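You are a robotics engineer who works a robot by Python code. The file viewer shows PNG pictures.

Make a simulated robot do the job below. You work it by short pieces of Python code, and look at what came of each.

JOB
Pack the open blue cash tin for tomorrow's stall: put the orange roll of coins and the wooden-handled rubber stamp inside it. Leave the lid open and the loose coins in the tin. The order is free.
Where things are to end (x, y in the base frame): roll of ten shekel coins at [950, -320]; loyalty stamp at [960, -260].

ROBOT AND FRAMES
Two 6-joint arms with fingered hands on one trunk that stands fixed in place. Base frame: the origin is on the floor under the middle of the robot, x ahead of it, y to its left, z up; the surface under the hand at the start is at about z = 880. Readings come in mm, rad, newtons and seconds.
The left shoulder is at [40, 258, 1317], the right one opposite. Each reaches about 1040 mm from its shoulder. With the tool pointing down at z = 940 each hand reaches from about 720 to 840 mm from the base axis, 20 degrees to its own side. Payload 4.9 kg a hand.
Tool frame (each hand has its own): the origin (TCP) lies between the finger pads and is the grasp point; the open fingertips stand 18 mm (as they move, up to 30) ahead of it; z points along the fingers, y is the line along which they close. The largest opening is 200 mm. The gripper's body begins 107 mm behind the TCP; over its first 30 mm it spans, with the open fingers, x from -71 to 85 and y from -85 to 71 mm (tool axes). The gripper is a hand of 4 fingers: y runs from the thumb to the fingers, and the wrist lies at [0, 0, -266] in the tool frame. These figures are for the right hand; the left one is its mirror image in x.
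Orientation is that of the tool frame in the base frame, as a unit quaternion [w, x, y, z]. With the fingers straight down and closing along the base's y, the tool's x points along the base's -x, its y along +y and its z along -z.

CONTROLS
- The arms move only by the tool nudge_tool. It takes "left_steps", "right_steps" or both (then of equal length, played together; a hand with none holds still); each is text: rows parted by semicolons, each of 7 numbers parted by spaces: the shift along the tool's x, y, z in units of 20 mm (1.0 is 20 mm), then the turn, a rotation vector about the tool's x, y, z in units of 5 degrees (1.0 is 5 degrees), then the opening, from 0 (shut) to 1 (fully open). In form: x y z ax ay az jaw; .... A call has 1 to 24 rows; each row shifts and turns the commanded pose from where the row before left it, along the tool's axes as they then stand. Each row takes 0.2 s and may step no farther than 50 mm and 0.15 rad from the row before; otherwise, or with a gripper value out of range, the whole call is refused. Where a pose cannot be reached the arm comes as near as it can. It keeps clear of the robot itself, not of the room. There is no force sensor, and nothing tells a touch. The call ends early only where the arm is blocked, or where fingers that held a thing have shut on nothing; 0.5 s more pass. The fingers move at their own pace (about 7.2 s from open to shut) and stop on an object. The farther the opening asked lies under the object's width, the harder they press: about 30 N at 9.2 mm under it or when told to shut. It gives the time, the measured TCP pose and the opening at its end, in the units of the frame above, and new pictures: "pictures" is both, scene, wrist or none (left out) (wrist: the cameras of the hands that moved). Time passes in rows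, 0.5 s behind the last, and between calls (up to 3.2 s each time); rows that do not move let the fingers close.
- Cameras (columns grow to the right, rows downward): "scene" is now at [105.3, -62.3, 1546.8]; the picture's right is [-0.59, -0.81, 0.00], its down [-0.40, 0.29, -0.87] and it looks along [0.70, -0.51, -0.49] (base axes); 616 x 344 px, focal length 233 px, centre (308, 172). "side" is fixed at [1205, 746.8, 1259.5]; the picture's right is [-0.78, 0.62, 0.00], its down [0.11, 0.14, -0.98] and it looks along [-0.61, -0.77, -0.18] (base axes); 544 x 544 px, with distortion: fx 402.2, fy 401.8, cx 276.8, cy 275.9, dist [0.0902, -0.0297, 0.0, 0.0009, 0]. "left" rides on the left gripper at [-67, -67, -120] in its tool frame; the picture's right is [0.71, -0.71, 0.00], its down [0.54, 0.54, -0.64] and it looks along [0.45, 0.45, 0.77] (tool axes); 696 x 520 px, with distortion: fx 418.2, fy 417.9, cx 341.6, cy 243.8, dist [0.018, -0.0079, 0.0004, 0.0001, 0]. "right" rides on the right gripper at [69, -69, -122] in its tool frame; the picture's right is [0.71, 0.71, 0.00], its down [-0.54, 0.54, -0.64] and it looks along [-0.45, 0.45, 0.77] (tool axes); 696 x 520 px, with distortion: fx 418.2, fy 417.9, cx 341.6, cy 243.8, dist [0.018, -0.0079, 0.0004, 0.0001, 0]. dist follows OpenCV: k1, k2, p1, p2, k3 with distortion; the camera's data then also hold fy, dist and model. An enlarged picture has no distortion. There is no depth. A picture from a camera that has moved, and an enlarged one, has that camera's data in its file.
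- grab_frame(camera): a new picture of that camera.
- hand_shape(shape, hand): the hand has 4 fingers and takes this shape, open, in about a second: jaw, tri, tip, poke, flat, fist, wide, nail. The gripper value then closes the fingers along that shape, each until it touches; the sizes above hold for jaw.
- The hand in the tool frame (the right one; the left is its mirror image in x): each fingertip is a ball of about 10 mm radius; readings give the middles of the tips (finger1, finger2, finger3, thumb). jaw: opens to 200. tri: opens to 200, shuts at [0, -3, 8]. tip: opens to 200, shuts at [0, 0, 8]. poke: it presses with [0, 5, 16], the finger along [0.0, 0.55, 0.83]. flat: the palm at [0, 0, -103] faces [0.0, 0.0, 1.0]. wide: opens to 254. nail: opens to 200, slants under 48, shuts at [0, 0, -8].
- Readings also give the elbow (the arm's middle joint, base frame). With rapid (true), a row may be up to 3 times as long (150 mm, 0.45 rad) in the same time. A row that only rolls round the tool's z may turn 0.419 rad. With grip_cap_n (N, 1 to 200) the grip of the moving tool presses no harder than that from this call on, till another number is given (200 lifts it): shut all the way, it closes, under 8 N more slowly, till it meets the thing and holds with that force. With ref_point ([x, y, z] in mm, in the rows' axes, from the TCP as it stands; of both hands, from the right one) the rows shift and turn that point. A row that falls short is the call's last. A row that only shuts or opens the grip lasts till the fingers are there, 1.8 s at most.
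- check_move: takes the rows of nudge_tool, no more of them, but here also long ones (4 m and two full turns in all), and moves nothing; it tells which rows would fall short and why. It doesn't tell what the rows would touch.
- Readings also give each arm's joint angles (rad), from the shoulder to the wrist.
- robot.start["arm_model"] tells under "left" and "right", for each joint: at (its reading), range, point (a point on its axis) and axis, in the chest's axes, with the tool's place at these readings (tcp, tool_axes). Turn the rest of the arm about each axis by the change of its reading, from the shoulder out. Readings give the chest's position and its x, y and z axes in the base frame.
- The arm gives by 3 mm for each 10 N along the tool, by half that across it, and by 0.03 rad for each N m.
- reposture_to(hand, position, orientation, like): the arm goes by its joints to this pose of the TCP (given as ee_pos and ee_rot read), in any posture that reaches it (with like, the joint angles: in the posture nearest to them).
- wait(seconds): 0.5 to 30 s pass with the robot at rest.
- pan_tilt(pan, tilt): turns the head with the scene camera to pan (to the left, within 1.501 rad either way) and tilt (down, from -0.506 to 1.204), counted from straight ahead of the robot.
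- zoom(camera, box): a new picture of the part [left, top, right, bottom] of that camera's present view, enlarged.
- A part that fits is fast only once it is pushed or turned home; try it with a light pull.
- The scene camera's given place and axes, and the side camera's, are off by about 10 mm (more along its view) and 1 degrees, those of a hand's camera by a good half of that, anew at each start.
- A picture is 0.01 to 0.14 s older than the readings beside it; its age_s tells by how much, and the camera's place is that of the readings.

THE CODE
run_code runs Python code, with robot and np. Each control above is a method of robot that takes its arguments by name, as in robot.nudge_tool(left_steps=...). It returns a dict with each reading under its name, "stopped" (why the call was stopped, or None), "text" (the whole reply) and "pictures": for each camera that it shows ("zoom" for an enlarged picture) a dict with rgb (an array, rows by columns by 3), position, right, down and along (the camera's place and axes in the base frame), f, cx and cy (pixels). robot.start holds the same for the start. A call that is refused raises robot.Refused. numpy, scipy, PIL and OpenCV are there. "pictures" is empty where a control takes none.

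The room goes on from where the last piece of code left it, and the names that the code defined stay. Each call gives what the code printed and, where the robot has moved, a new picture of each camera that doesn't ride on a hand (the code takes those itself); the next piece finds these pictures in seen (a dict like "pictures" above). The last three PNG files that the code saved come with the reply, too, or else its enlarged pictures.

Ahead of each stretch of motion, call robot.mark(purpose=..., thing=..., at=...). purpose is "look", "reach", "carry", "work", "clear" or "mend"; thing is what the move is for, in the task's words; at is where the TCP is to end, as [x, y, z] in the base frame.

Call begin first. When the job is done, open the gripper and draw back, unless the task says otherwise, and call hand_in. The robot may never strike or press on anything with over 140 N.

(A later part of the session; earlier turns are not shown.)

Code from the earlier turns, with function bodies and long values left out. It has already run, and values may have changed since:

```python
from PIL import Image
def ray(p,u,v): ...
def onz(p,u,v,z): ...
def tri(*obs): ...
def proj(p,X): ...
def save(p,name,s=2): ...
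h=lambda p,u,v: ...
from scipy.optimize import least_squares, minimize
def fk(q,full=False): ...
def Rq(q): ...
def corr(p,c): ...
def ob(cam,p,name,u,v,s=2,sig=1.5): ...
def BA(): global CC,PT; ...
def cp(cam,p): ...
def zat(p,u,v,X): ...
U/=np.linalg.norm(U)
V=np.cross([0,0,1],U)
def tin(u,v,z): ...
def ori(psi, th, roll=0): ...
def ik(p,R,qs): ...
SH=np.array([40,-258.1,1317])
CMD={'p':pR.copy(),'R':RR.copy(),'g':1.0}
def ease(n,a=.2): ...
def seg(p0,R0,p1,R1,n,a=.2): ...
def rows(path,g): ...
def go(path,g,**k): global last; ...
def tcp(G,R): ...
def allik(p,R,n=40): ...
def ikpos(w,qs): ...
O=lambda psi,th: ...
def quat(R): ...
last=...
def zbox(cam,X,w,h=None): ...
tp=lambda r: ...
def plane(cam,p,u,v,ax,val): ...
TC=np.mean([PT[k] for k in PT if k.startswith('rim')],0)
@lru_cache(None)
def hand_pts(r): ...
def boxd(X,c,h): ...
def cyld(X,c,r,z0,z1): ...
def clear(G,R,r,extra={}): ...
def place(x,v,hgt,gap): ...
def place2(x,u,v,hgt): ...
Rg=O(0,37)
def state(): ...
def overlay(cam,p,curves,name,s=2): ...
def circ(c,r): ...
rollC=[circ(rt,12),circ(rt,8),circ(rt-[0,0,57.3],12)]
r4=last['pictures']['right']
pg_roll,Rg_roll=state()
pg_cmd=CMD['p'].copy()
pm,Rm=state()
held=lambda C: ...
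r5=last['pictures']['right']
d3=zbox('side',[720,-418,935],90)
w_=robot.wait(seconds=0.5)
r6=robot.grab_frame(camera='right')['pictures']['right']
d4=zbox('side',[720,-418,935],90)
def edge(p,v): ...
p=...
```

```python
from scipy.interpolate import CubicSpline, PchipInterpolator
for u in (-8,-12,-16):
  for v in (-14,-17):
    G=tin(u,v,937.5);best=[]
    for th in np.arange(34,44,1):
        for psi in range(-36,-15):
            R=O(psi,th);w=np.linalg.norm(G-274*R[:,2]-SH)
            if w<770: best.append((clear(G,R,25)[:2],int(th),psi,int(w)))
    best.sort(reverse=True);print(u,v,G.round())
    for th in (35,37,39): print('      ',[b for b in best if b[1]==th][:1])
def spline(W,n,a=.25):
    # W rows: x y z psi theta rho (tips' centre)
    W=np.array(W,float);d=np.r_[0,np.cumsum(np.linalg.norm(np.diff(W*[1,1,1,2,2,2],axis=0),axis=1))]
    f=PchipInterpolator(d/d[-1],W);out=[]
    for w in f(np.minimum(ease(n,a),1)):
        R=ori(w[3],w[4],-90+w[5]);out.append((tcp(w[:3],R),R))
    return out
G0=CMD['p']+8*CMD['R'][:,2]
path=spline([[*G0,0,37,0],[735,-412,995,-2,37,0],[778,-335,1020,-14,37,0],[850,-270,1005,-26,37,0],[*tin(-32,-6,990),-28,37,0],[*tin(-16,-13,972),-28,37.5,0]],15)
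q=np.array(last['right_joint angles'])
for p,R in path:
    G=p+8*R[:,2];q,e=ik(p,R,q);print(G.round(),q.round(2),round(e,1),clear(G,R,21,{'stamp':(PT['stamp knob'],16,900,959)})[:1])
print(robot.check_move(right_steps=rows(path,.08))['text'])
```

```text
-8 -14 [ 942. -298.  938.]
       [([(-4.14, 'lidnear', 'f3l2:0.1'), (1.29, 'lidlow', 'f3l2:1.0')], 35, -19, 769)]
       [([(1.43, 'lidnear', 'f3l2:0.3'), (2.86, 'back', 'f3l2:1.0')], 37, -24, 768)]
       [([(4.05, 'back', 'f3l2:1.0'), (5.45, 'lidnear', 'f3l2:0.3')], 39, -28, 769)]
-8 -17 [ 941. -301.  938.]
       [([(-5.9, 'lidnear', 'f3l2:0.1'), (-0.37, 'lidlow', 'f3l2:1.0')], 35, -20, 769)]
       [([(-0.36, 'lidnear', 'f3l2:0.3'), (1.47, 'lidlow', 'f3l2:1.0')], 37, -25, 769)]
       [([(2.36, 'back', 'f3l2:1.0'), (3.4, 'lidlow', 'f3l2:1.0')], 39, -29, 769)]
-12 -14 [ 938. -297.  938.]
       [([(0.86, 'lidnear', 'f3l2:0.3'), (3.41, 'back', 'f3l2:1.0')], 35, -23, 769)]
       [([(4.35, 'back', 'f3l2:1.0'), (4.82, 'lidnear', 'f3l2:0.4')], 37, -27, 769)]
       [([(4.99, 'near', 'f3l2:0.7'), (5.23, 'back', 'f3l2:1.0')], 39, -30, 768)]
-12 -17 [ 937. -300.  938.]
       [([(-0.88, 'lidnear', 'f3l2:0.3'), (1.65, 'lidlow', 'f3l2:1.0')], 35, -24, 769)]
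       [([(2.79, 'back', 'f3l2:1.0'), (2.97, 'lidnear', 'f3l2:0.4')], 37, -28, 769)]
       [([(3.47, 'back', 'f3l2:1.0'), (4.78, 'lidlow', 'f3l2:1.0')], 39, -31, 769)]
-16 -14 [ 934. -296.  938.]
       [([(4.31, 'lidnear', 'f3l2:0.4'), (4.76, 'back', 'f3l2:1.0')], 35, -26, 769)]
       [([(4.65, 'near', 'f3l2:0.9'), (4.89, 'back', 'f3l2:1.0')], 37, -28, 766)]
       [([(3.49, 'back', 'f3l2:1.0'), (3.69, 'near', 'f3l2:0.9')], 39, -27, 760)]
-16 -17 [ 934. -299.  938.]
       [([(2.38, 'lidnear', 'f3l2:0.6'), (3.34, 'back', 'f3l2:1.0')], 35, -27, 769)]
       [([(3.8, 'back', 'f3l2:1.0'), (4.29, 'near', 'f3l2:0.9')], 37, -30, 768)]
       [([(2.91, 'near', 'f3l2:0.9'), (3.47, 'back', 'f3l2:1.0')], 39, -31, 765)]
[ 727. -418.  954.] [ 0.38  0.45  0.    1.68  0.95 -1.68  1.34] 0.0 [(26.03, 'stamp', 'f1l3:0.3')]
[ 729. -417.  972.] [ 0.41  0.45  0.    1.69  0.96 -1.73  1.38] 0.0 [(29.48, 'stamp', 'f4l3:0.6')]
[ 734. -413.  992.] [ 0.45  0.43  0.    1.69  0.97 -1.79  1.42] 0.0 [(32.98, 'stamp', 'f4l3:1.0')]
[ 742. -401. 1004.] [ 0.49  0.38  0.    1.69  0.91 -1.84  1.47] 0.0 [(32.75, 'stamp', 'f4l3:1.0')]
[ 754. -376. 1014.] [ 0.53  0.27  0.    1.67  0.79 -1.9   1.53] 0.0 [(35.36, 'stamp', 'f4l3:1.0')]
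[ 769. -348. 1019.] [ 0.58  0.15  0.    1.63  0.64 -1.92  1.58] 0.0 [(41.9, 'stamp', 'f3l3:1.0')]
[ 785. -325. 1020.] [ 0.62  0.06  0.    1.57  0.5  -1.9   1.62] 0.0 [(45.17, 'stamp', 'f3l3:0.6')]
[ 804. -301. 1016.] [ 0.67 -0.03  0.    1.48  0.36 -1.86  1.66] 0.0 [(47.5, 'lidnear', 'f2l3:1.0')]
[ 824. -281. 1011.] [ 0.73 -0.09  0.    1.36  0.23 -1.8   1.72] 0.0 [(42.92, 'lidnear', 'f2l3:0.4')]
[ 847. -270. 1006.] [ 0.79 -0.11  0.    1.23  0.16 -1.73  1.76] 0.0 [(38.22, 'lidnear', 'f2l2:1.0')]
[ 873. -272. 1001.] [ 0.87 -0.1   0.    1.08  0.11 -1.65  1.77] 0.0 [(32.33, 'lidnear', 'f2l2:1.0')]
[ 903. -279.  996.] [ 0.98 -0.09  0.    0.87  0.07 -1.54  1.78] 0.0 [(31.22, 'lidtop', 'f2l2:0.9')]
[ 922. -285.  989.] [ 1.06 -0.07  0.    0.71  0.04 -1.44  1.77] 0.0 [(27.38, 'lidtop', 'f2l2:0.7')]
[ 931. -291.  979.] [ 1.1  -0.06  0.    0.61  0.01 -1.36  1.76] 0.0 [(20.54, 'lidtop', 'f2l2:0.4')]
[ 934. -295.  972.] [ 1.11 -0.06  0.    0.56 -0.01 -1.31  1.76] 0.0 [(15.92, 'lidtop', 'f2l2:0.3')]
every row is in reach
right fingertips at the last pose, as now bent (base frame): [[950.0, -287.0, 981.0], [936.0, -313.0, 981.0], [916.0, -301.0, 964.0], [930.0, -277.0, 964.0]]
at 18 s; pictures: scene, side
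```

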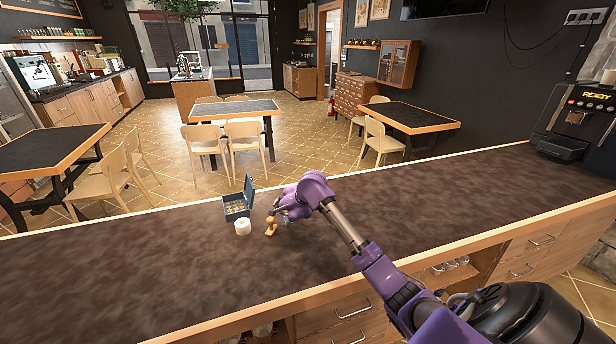

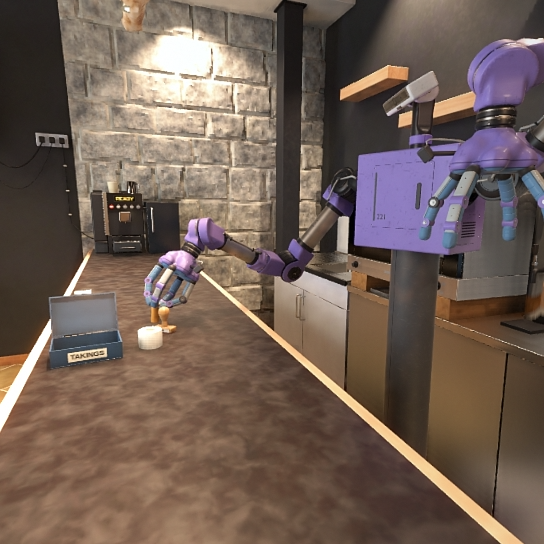

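```python
go(path,.08,pictures='wrist')
pm,Rm=state()
rim=[[PT[k] for k in ('rim far front','rim near front','rim near back','rim far back','rim far front')],[PT['rim near back'],PT['lid top near'],PT['lid top far'],PT['rim far back']]]
r7=last['pictures']['right'];overlay('right',r7,held(rollC)+rim,'a.png')
d5=zbox('side',[935,-295,955],90);overlay('side',d5,held(rollC),'b.png')
s5=zbox('scene',[935,-295,940],100,56);overlay('scene',s5,held(rollC),'c.png')
```

```text
stopped None pos [928.4, -292.7, 975.9] err [-1.8  0.3 -2.4] rot err [ 0.05  0.04 -0.11] w 26.7 
tips [[20.2, -1.8, 6.7], [0.1, 20.1, 7.4], [-20.1, -0.8, 6.5], [0.3, -19.7, 7.0]] 
q [1.101, -0.058, 0.0, 0.578, -0.007, -1.323, 1.756]
at 21 s; pictures: scene, side, a.png, b.png, c.png
```

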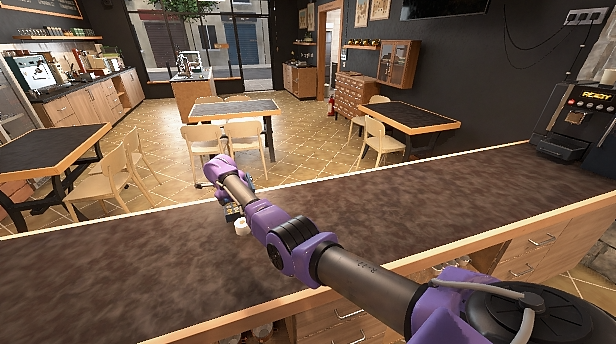

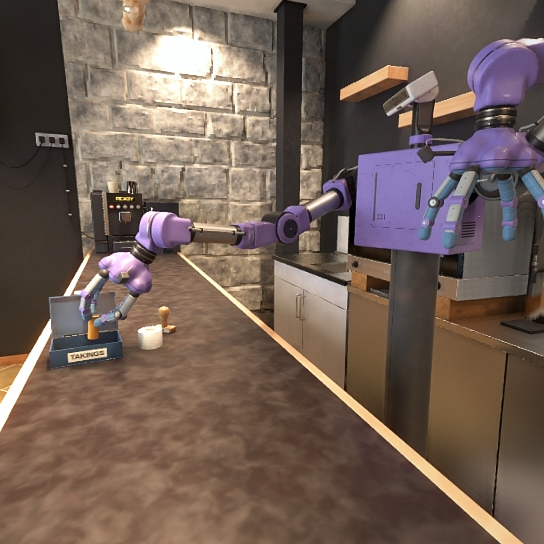

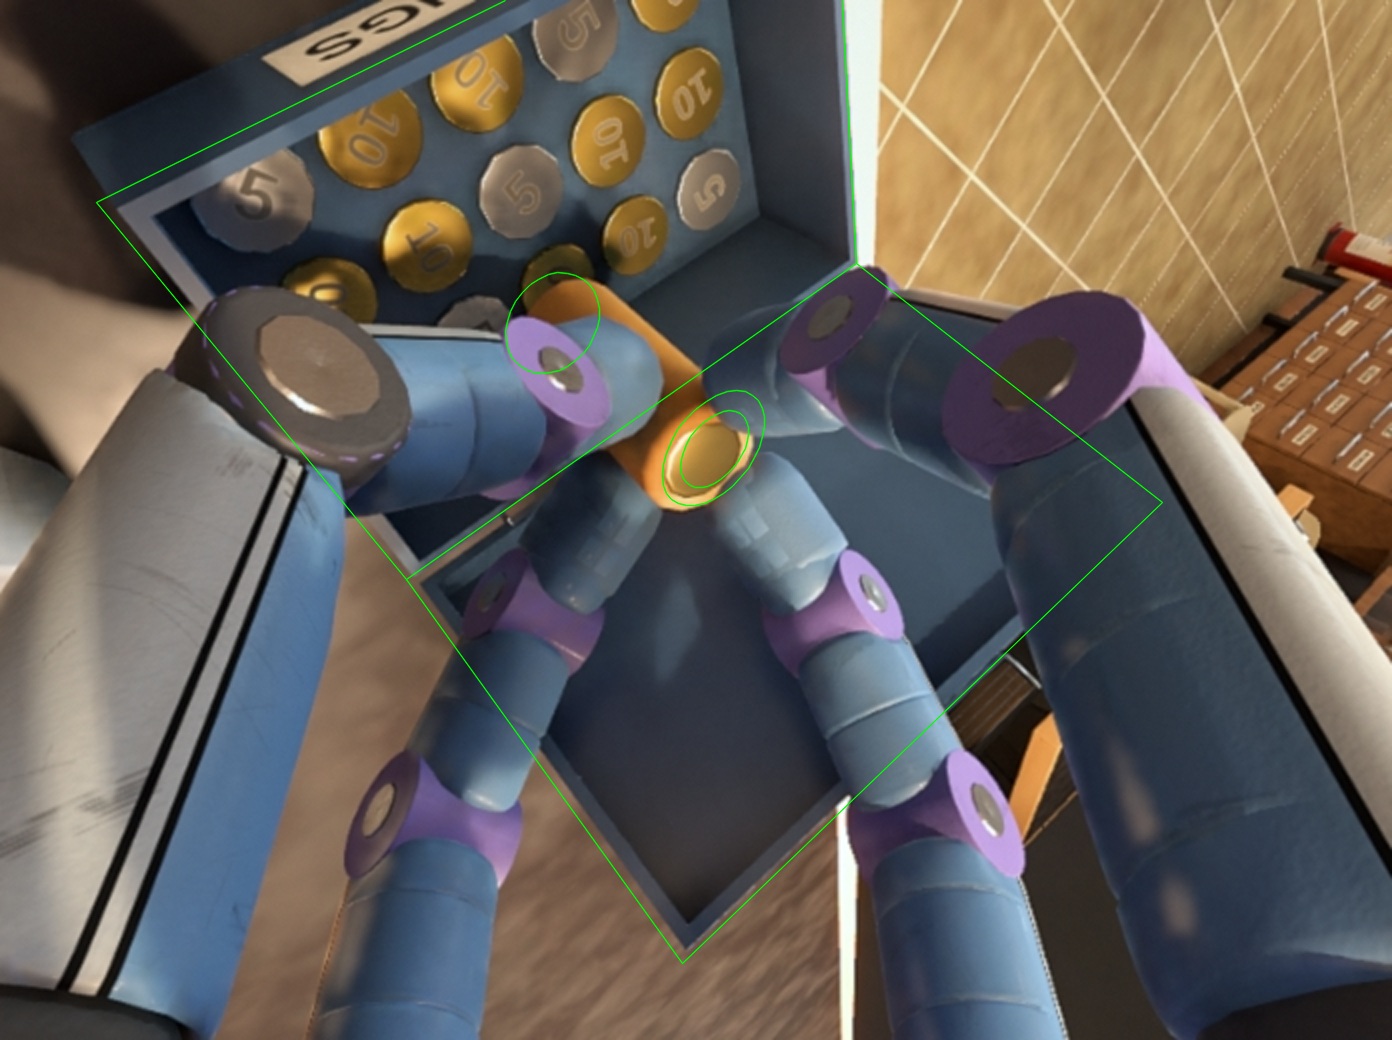

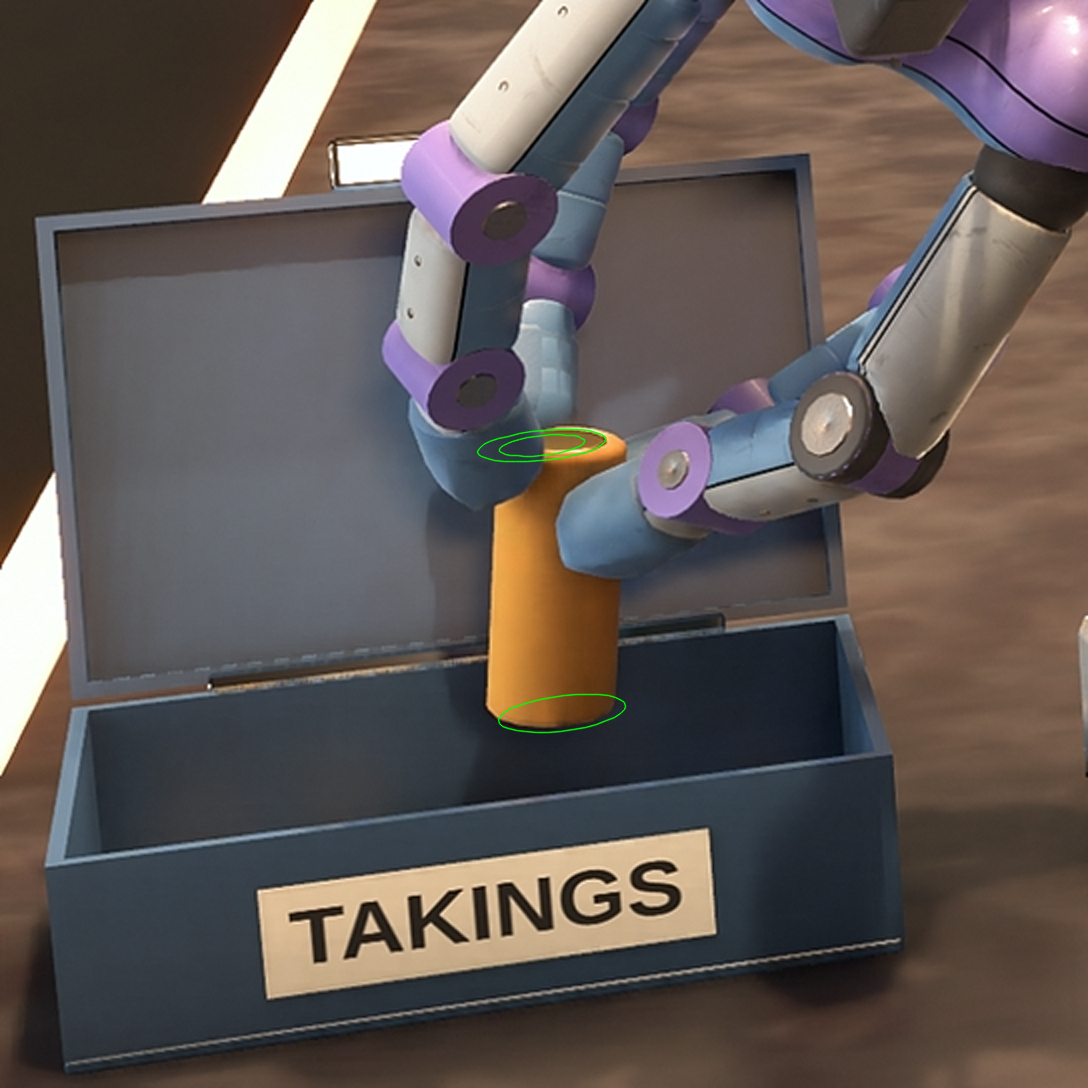

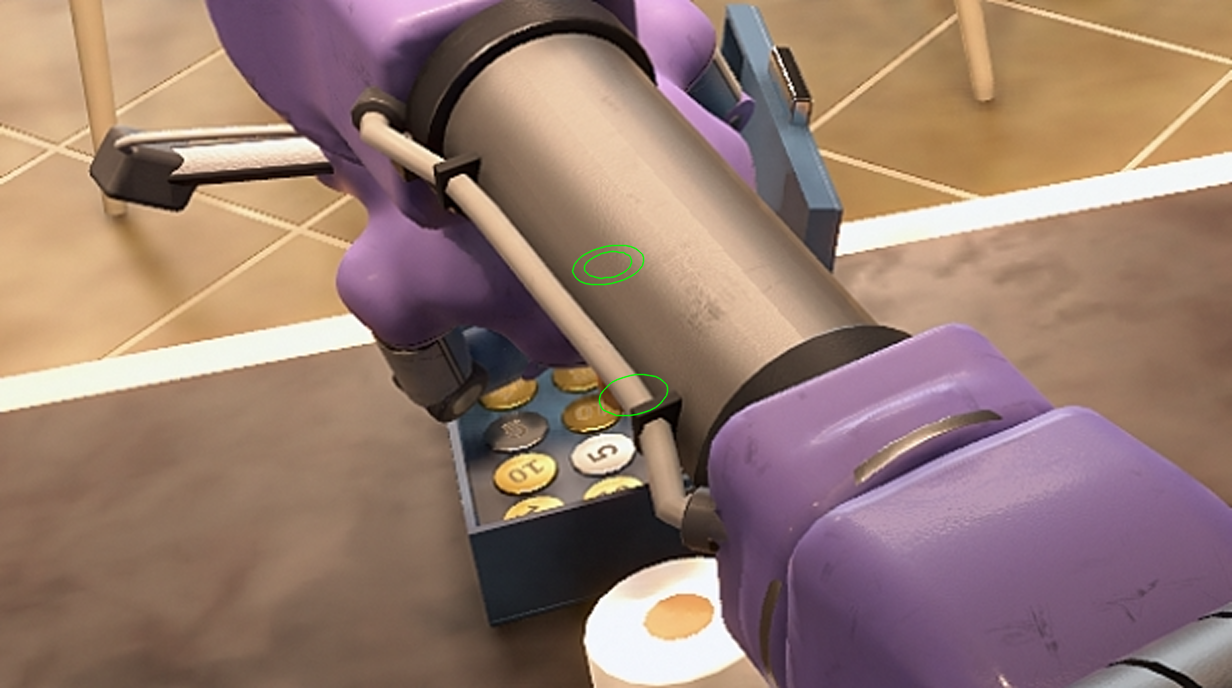

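```python
c7=cp('right',r7)
o7={'rim near front':(118,207),'rim near back':(420,574),'rim far back':(855,266),'lid top near':(686,950),'bot near front':(72,135),'coin m3':(520,191),'coin f3':(477,82),'coin f2':(575,35)}
f=lambda d:np.ravel([(proj(c7,PT[k]+d)+.5)*2-.5-uv for k,uv in o7.items()])
o=least_squares(f,[0,0,0]);print(o.x,o.fun.round(1))
dT=o.x
for uv in [(520,191),(427,245),(558,280),(635,234),(477,82),(370,138),(607,141),(252,196)]:
    X=onz(c7,uv[0]/2,uv[1]/2,886.2+dT[2])-dT;print(uv,((X-TC)@U).round(1),((X-TC)@V).round(1))
off=pm-dT-CMD['p'];print('hand in tin-model frame minus command',off)
G=pm-dT+8*Rm[:,2];print(G)
c5=cp('side',d5)
for uv in [(552,709),(561,441)]:
    X=zat(c5,uv[0]/2,uv[1]/2,G);print(X.round(1),(X-G).round(1))
print('grasp height over table',(pg_cmd+8*Rg[:,2])[2]-881.6)
for u,v,psi,th,rho in [(-11,-18,-30,38.7,0),(-12,-18,-30,38.3,0),(-12,-17,-30,38.3,-2),(-13,-17,-30,38,-3),(-13,-18,-31,38.5,-2)]:
    R=ori(psi,th,-90+rho);G=tin(u,v,937);print(u,v,psi,th,rho,round(np.linalg.norm(G-off-274*R[:,2]-SH),1),clear(G,R,22)[:1],clear(G,R,26.5)[:3])
```

```text
[ 1.20244508 -3.19140628 -2.19688159] [ 1.   1.4 -5.6  1.5  0.9 -1.2 -0.7 -1.2  0.6 -0.5  0.   5.3  2.  -0.2
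  1.  -5.3]
(520, 191) -0.2 1.1
(427, 245) -27.0 1.1
(558, 280) 0.8 -26.1
(635, 234) 27.2 -26.7
(477, 82) -0.4 28.0
(370, 138) -27.5 28.0
(607, 141) 26.7 1.1
(252, 196) -54.5 28.6
hand in tin-model frame minus command [-2.9649912   3.45369703 -0.24994513]
[ 931.48883734 -291.79750693  971.74504946]
[ 936.9 -293.1  922.1] [  5.4  -1.3 -49.6]
[ 931.4 -291.8  978.7] [-0.1  0.   6.9]
grasp height over table 48.69999999999993
-11 -18 -30 38.7 0 771.8 [(4.16, 'back', 'f3l2:1.0')] [(0.91, 'back', 'f3l2:1.0'), (2.04, 'lidlow', 'f3l2:1.0'), (2.69, 'lidnear', 'f3l2:0.6')]
-12 -18 -30 38.3 0 771.9 [(4.33, 'back', 'f3l2:1.0')] [(1.1, 'back', 'f3l2:1.0'), (2.15, 'lidlow', 'f3l2:1.0'), (2.69, 'lidnear', 'f3l2:0.6')]
-12 -17 -30 38.3 -2 772.1 [(4.66, 'back', 'f3l2:1.0')] [(1.41, 'back', 'f3l2:1.0'), (2.18, 'lidlow', 'f3l2:1.0'), (2.46, 'lidnear', 'f3l2:0.6')]
-13 -17 -30 38 -3 771.9 [(4.64, 'back', 'f3l2:1.0')] [(1.41, 'back', 'f3l2:1.0'), (1.87, 'lidlow', 'f3l2:1.0'), (1.87, 'lidnear', 'f3l2:0.6')]
-13 -18 -31 38.5 -2 772.0 [(4.38, 'back', 'f3l2:1.0')] [(1.15, 'back', 'f3l2:1.0'), (1.91, 'lidlow', 'f3l2:1.0'), (2.37, 'lidnear', 'f3l2:0.6')]
at 21 s; pictures: none, as the robot has not moved
```

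```python
off=np.array([-2.7,2.3,-0.4])
R=O(-30,38.5);Gp=tin(-13,-17,937)-off
print(np.linalg.norm(Gp-274*R[:,2]-SH),clear(Gp+off,R,26.5)[:3])
path=seg(CMD['p'],CMD['R'],tcp(Gp,R),R,8,.45)
ck=robot.check_move(right_steps=rows(path,.08))['text'];print(ck[:80])
if ck.startswith('every'):
    go(path,.08,pictures='wrist')
    pm,Rm=state()
    r8=last['pictures']['right'];overlay('right',r8,[[X+dT for X in c] for c in rim],'a.png')
    d6=zbox('side',[935,-295,955],90);overlay('side',d6,rim,'b.png')
```

```text
770.47635272811 [(1.73, 'back', 'f3l2:1.0'), (3.02, 'lidlow', 'f3l2:1.0'), (3.54, 'near', 'f3l2:0.9')]
every row is in reach
right fingertips at the last pose, as now bent (base frame
stopped None pos [934.4, -300.4, 944.7] err [-0.4 -0.8  1. ] rot err [-0.2  -0.16  0.2 ] w 26.3 
tips [[20.2, -1.8, 6.7], [0.1, 20.1, 7.4], [-19.0, -1.6, 6.2], [0.3, -19.7, 7.0]] 
q [1.164, -0.052, 0.0, 0.367, -0.126, -1.15, 1.803]
at 23 s; pictures: scene, side, a.png, b.png
```

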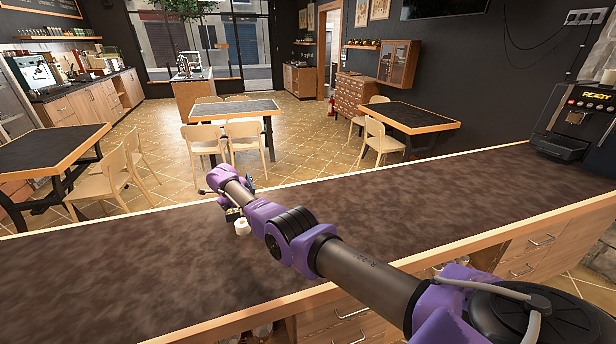

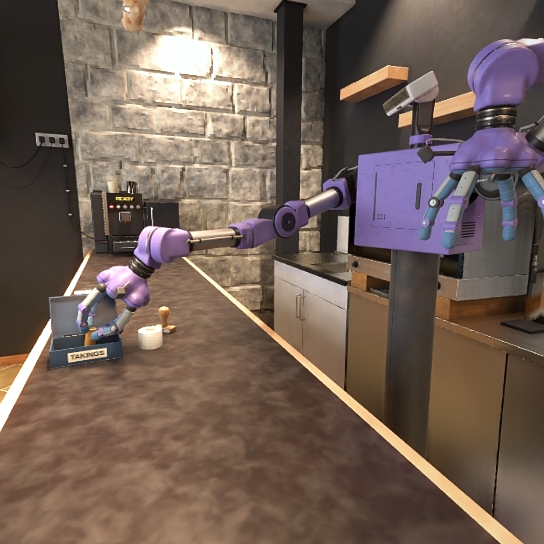

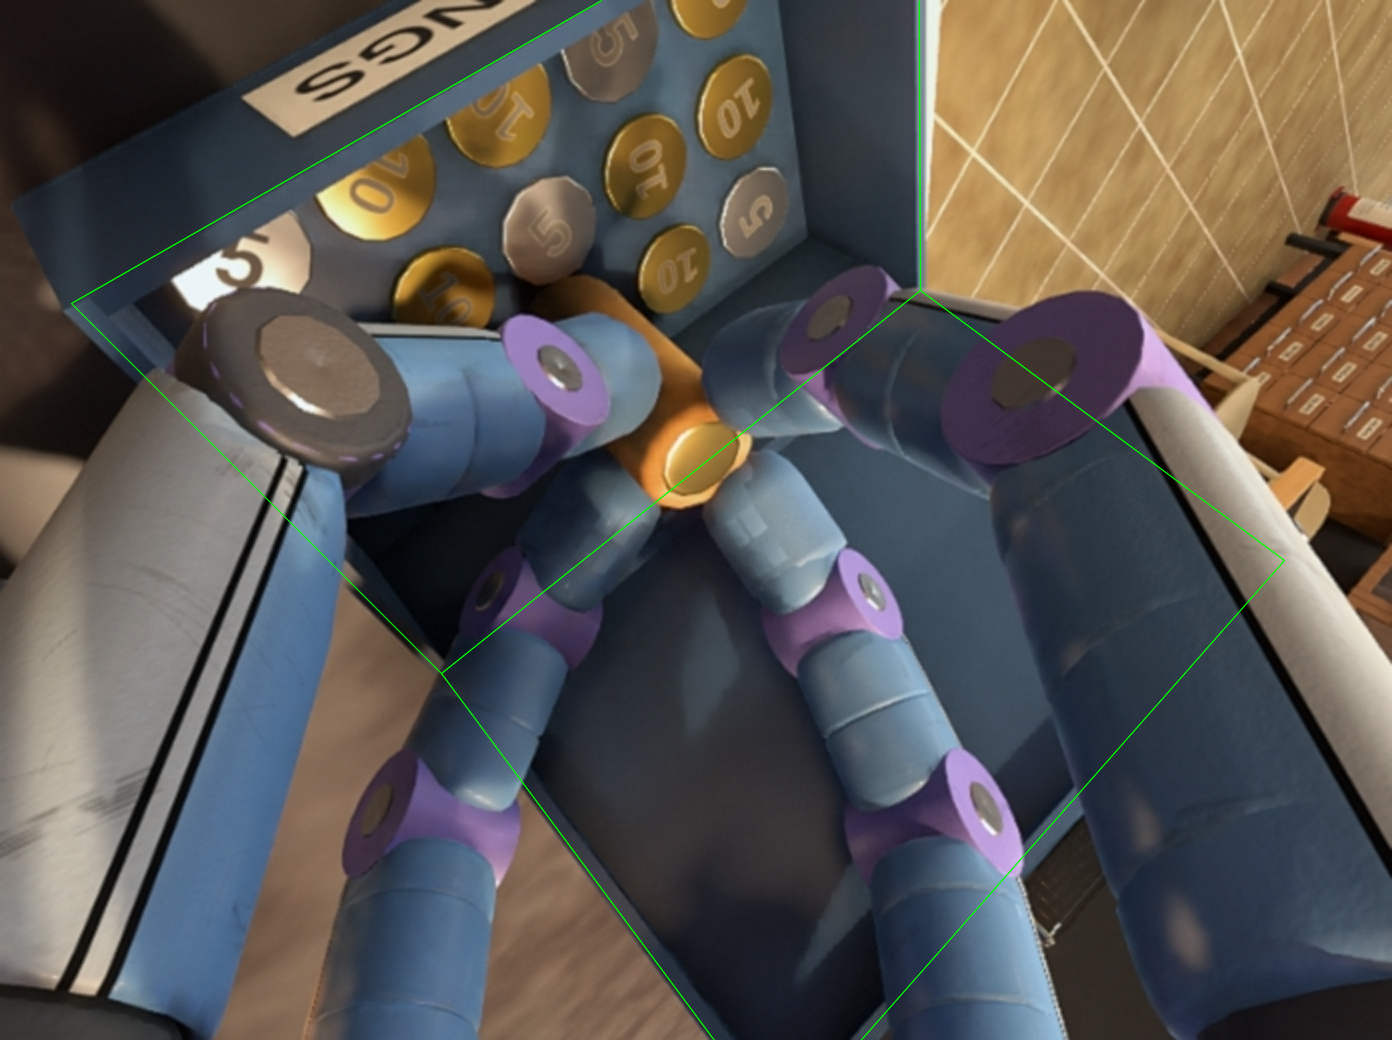

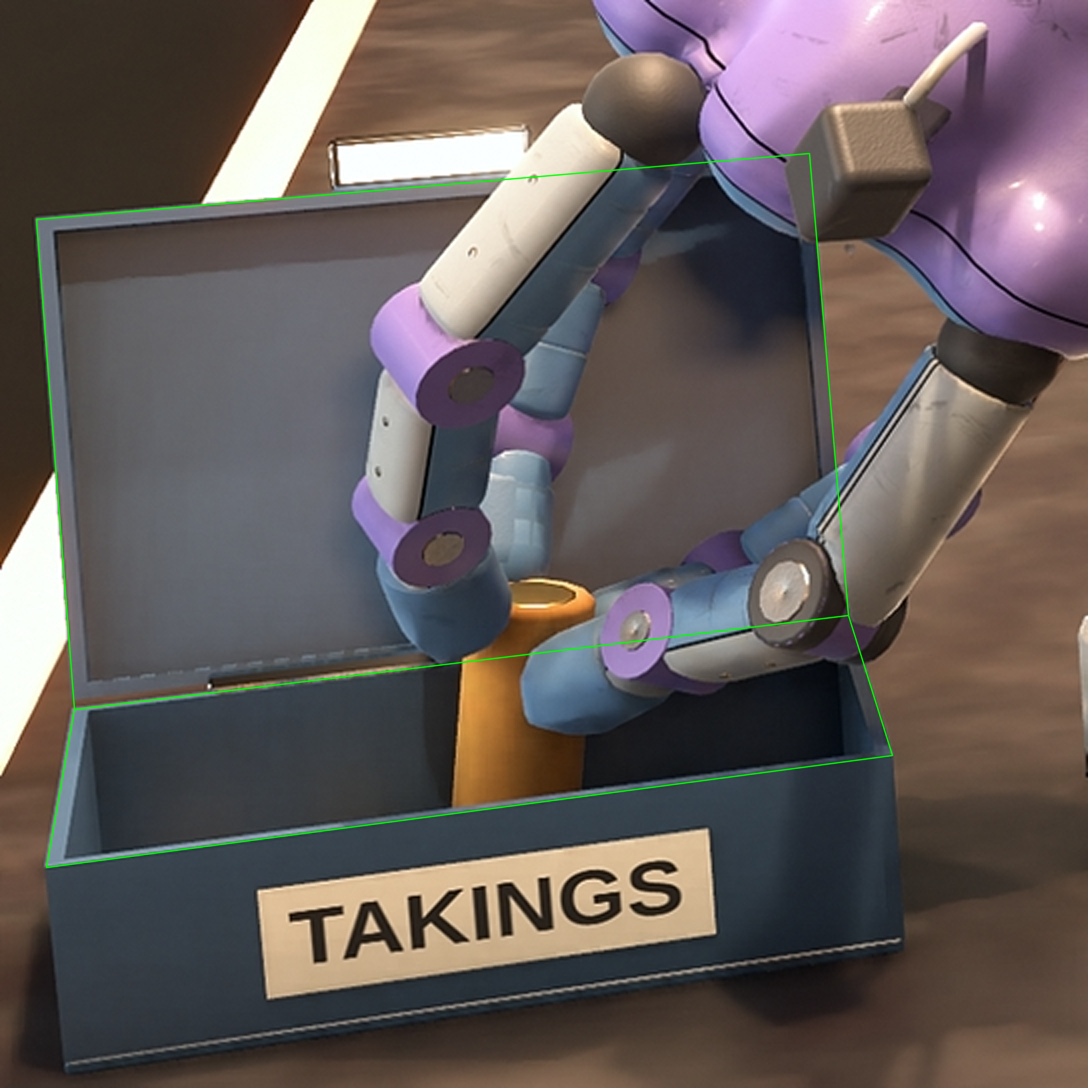

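```python
print(zat(cp('side',d6),530/2,596/2,tin(-13,-17,0)))
robot.mark(purpose='clear',thing='orange roll of coins',at=[930,-288,985])
R=CMD['R'];fw=np.array([np.cos(np.radians(-20)),np.sin(np.radians(-20)),0])
p=CMD['p'].copy()
go([(p+[0,0,-.6]+.4*fw,R),(p+[0,0,-.8]+1.0*fw,R),(p+[0,0,-.3]+1.4*fw,R),(p+[0,0,1.0]+1.8*fw,R)],[.08,.15,.17,.17],pictures='wrist')
r9=last['pictures']['right'];save(r9,'a.png')
d7=zbox('side',[935,-295,955],90);overlay('side',d7,rim+[[tin(-7,-19,886),tin(-7,-19,943.5)]],'b.png')
```

```text
[ 937.6173945  -300.12212758  944.79992082]
stopped None pos [936.5, -300.7, 944.6] err [-0.  -0.4 -0.1] rot err [-0.12 -0.13  0.34] w 32.7 
tips [[22.9, -2.3, 7.7], [-0.6, 23.5, 7.6], [-23.4, -1.4, 6.3], [-0.3, -24.1, 6.3]] 
q [1.187, -0.052, 0.0, 0.325, -0.136, -1.129, 1.806]
at 26 s; pictures: scene, side, a.png, b.png
```

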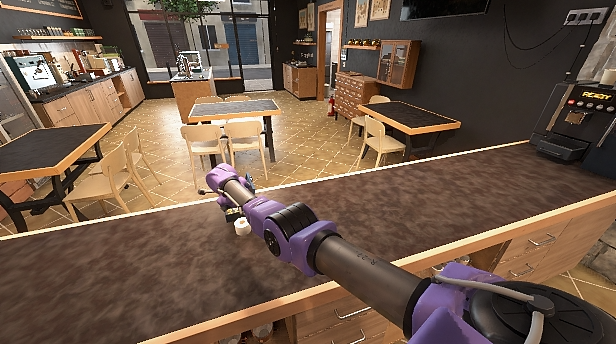

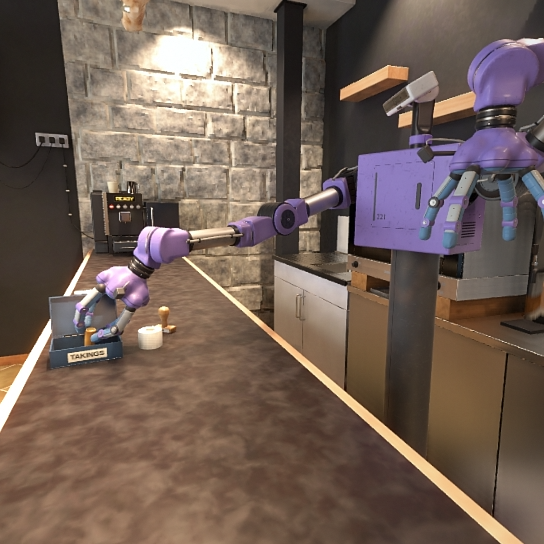

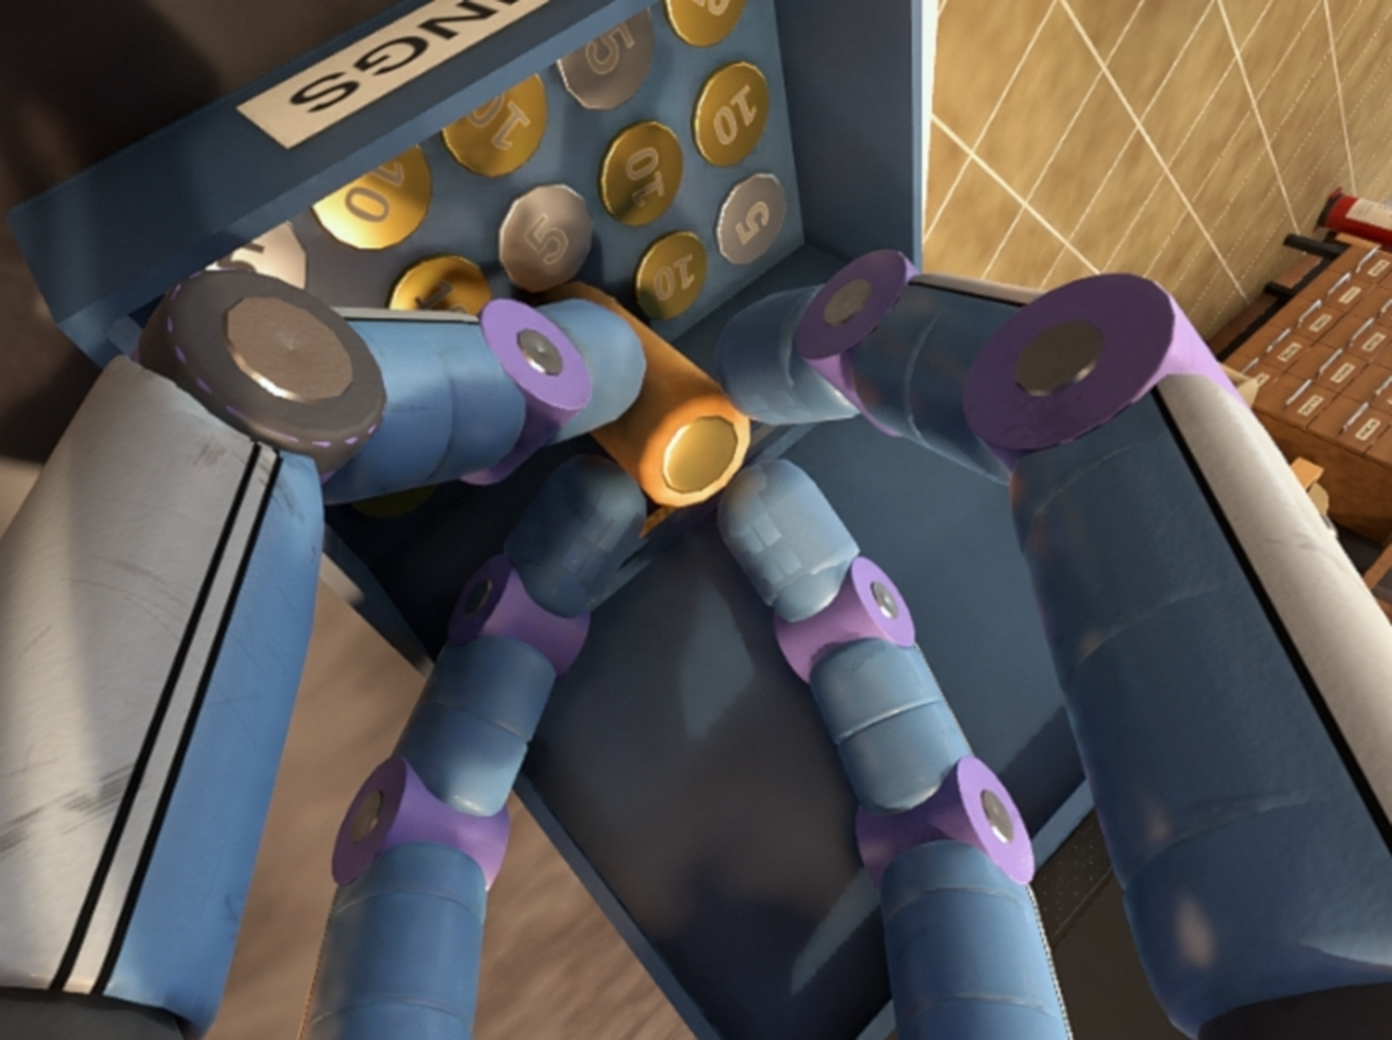

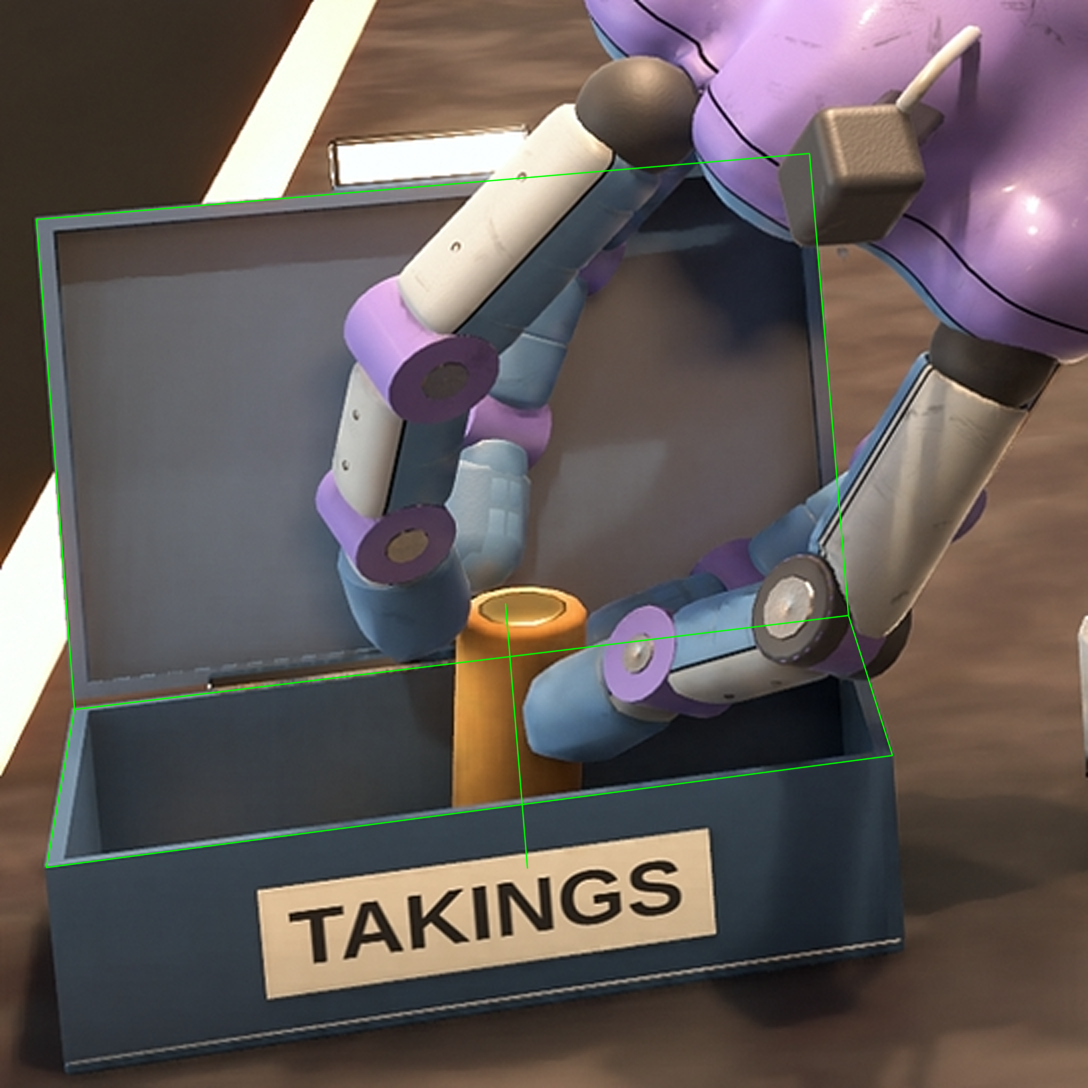

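```python
p=CMD['p'].copy();R=CMD['R']
ax=np.array([0,0,1.])-.10*U+.08*V
path=[(p+ax*s,R) for s in (1.5,4,9,17,28,40)]
go(path,[.19,.2,.21,.22,.23,.24],pictures='wrist')
r10=last['pictures']['right'];save(r10,'a.png')
d8=zbox('side',[935,-295,955],90);overlay('side',d8,rim+[[tin(-7,-19,886),tin(-7,-19,943.5)]],'b.png')
```

```text
stopped None pos [933.2, -298.2, 984.6] err [-0.2 -2.  -0.1] rot err [-0.12 -0.13  0.34] w 48.1 
tips [[34.4, -0.3, 7.4], [0.0, 34.0, 8.1], [-33.5, 0.4, 8.3], [-0.1, -33.5, 7.9]] 
q [1.127, -0.058, 0.0, 0.538, -0.045, -1.304, 1.792]
at 29 s; pictures: scene, side, a.png, b.png
```

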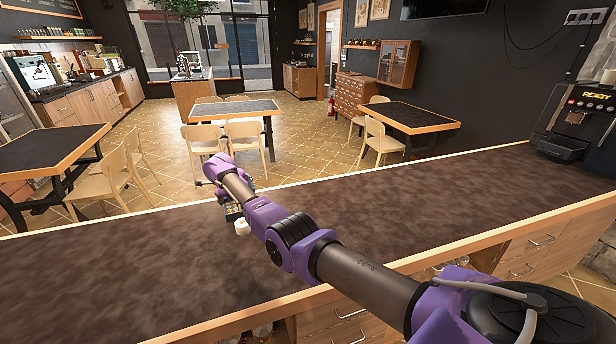

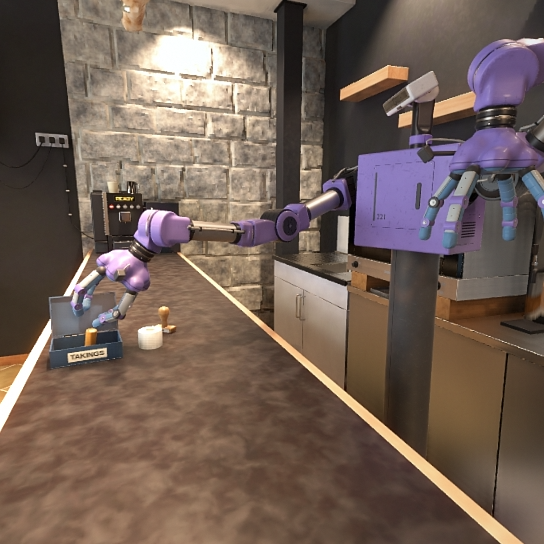

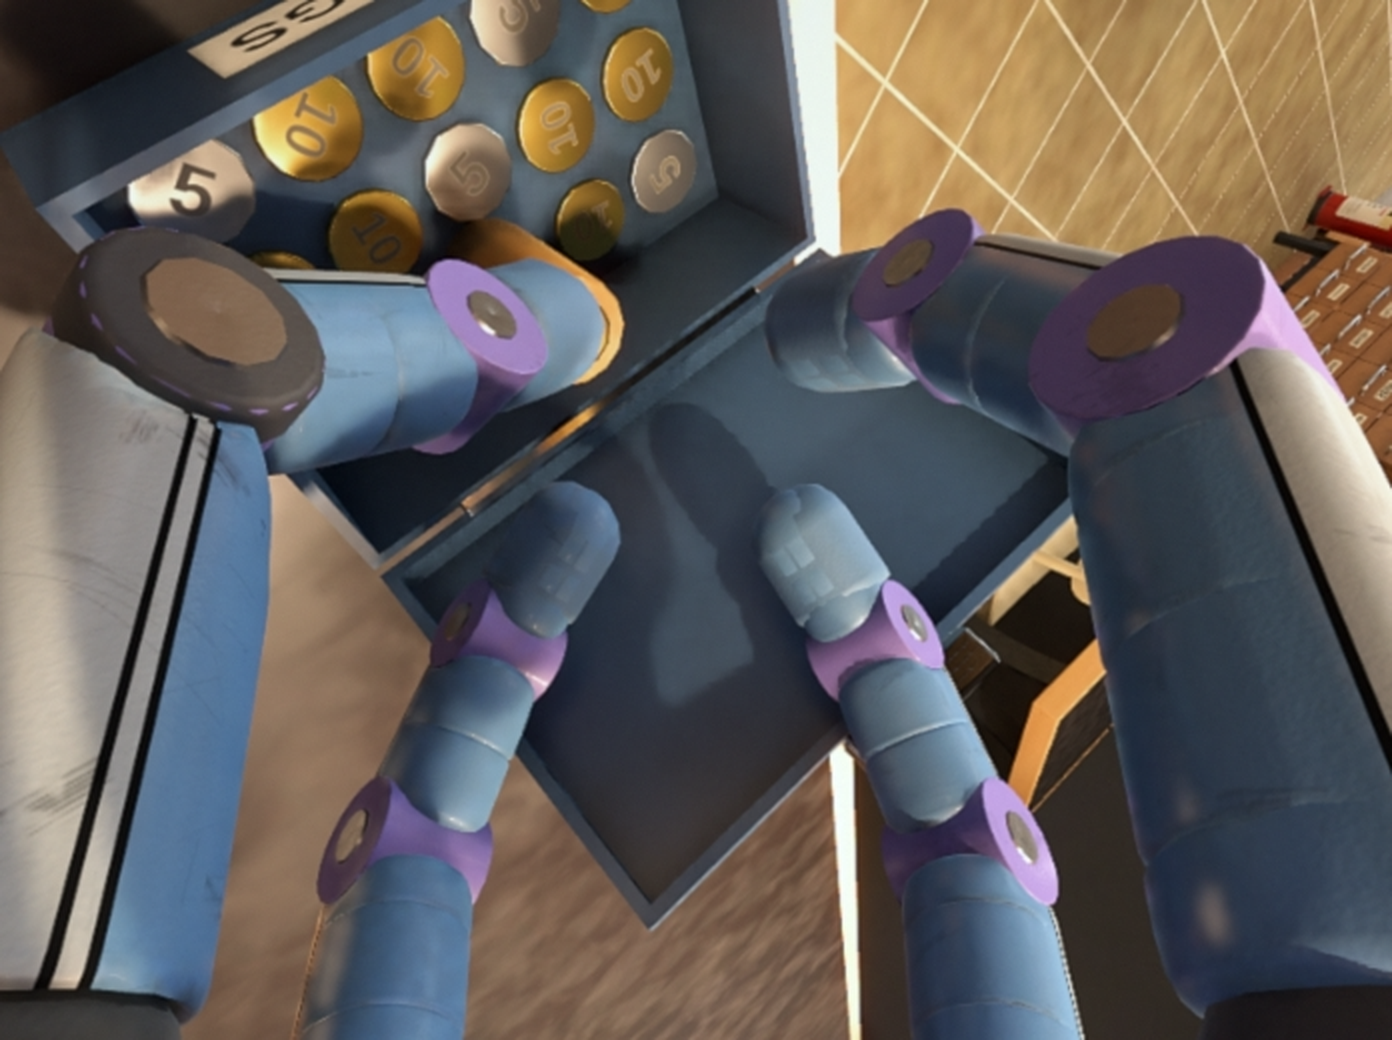

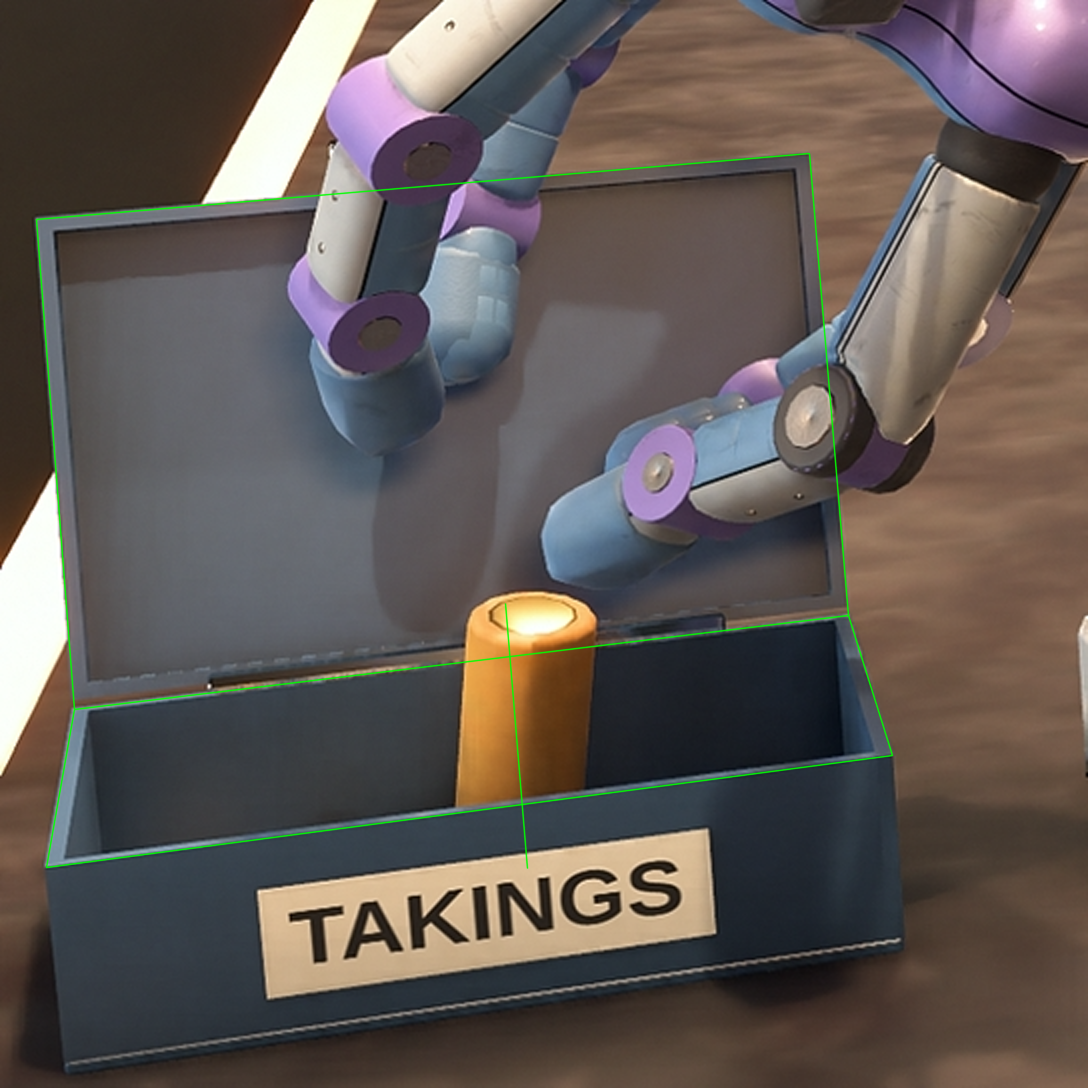

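```python
c10=cp('right',r10)
o10={'rim near front':(36,210),'rim near back':(382,570),'rim far back':(816,246),'lid top near':(652,931),'coin m3':(468,171),'coin f3':(416,68),'coin f2':(514,18)}
f=lambda d:np.ravel([(proj(c10,PT[k]+d)+.5)*2-.5-uv for k,uv in o10.items()])
o=least_squares(f,[0,0,0]);print(o.x,o.fun.round(1));dT10=o.x
c10['position']=c10['position']-dT10
c8=cp('side',d8)
def ring(c,ax,r,n=180):
    a=np.cross(ax,[1,0,0]);a/=np.linalg.norm(a);b=np.cross(ax,a);t=np.linspace(0,2*np.pi,n)
    return c+r*(np.outer(np.cos(t),a)+np.outer(np.sin(t),b))
def rollpose(x):
    top=tin(x[0],x[1],x[2]);ax=np.array([0,0,1.])+x[3]*U+x[4]*V;return top,ax/np.linalg.norm(ax)
def res(x):
    top,ax=rollpose(x);r=list((proj(c8,top)*2-[532,616])/5)
    for c,uv in [(c8,(466,650)),(c8,(457,800)),(c8,(596,640)),(c8,(586,785)),(c10,(530,233)),(c10,(590,272))]:
        o_,d=ray(c,uv[0]/2,uv[1]/2);n=np.cross(d,ax);r.append(abs((top-o_)@n)/np.linalg.norm(n)-12)
    for c,uv,rr,dz in [(c10,(624,325),11.3,1),(c10,(614,355),11.3,1),(c10,(590,378),11.3,1),(c10,(490,220),11.3,56),(c10,(458,235),11.3,56),(c8,(532,597),8,0),(c8,(532,635),8,0)]:
        o_,d=ray(c,uv[0]/2,uv[1]/2);cc=top-dz*ax;X=o_+d*((cc-o_)@ax)/(d@ax);r.append(np.linalg.norm(X-cc)-rr)
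    return r
o=least_squares(res,[-13,-11,942,-.1,.1]);print(o.x.round(2),np.round(o.fun,1))
rtop,rax=rollpose(o.x);rbot=rtop-57*rax
print('tilt',np.degrees(np.arccos(rax[2])),'top',rtop.round(1),'foot',rbot.round(1),(rbot-TC)@U,(rbot-TC)@V,'centre',((rtop+rbot)/2).round(1))
for u in (0,-8,-14,-20):
    G=tin(u,27,948);best=[]
    for th in np.arange(34,52,2):
        for psi in range(-40,10,2):
            R=O(psi,th);w=np.linalg.norm(G-off-274*R[:,2]-SH)
            if w<770: best.append((clear(G,R,30,{'roll':(rtop,12,886,rtop[2])})[:2],int(th),psi,int(w)))
    best.sort(reverse=True);print(u,G.round(),best[0])
```

```text
[ 1.08575202 -1.54971705 -0.91526551] [ 1.4 -1.9 -6.5 -0.9  0.3 -2.8 -3.5  0.5  1.2 12.5  3.1 -0.1  3.4 -6.3]
[-1.1680e+01 -1.0190e+01  9.4263e+02 -1.2000e-01  1.9000e-01] [-0.2 -0.1 -0.2 -0.1  0.5  0.4  0.4  0.3  0.7  0.4  0.5  0.1  0.1  0.3
  0.7]
tilt 12.663932529777965 top [ 939.3 -293.5  942.6] foot [ 943.2 -305.4  887. ] -5.177099208048185 -20.856369943103456 centre [ 941.2 -299.5  914.8]
0 [ 959. -260.  948.] ([(-1.45, 'front', 'f4l3:1.0'), (-1.28, 'roll', 'f3l3:1.0')], 50, -28, 767)
-8 [ 952. -258.  948.] ([(0.83, 'roll', 'f3l3:1.0'), (1.12, 'front', 'f4l3:1.0')], 40, -20, 767)
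-14 [ 946. -257.  948.] ([(2.28, 'front', 'f4l3:1.0'), (3.91, 'roll', 'f3l3:1.0')], 36, -16, 769)
-20 [ 940. -255.  948.] ([(3.1, 'front', 'f4l3:1.0'), (3.41, 'roll', 'f3l3:1.0')], 34, -4, 763)
at 29 s; pictures: none, as the robot has not moved
```

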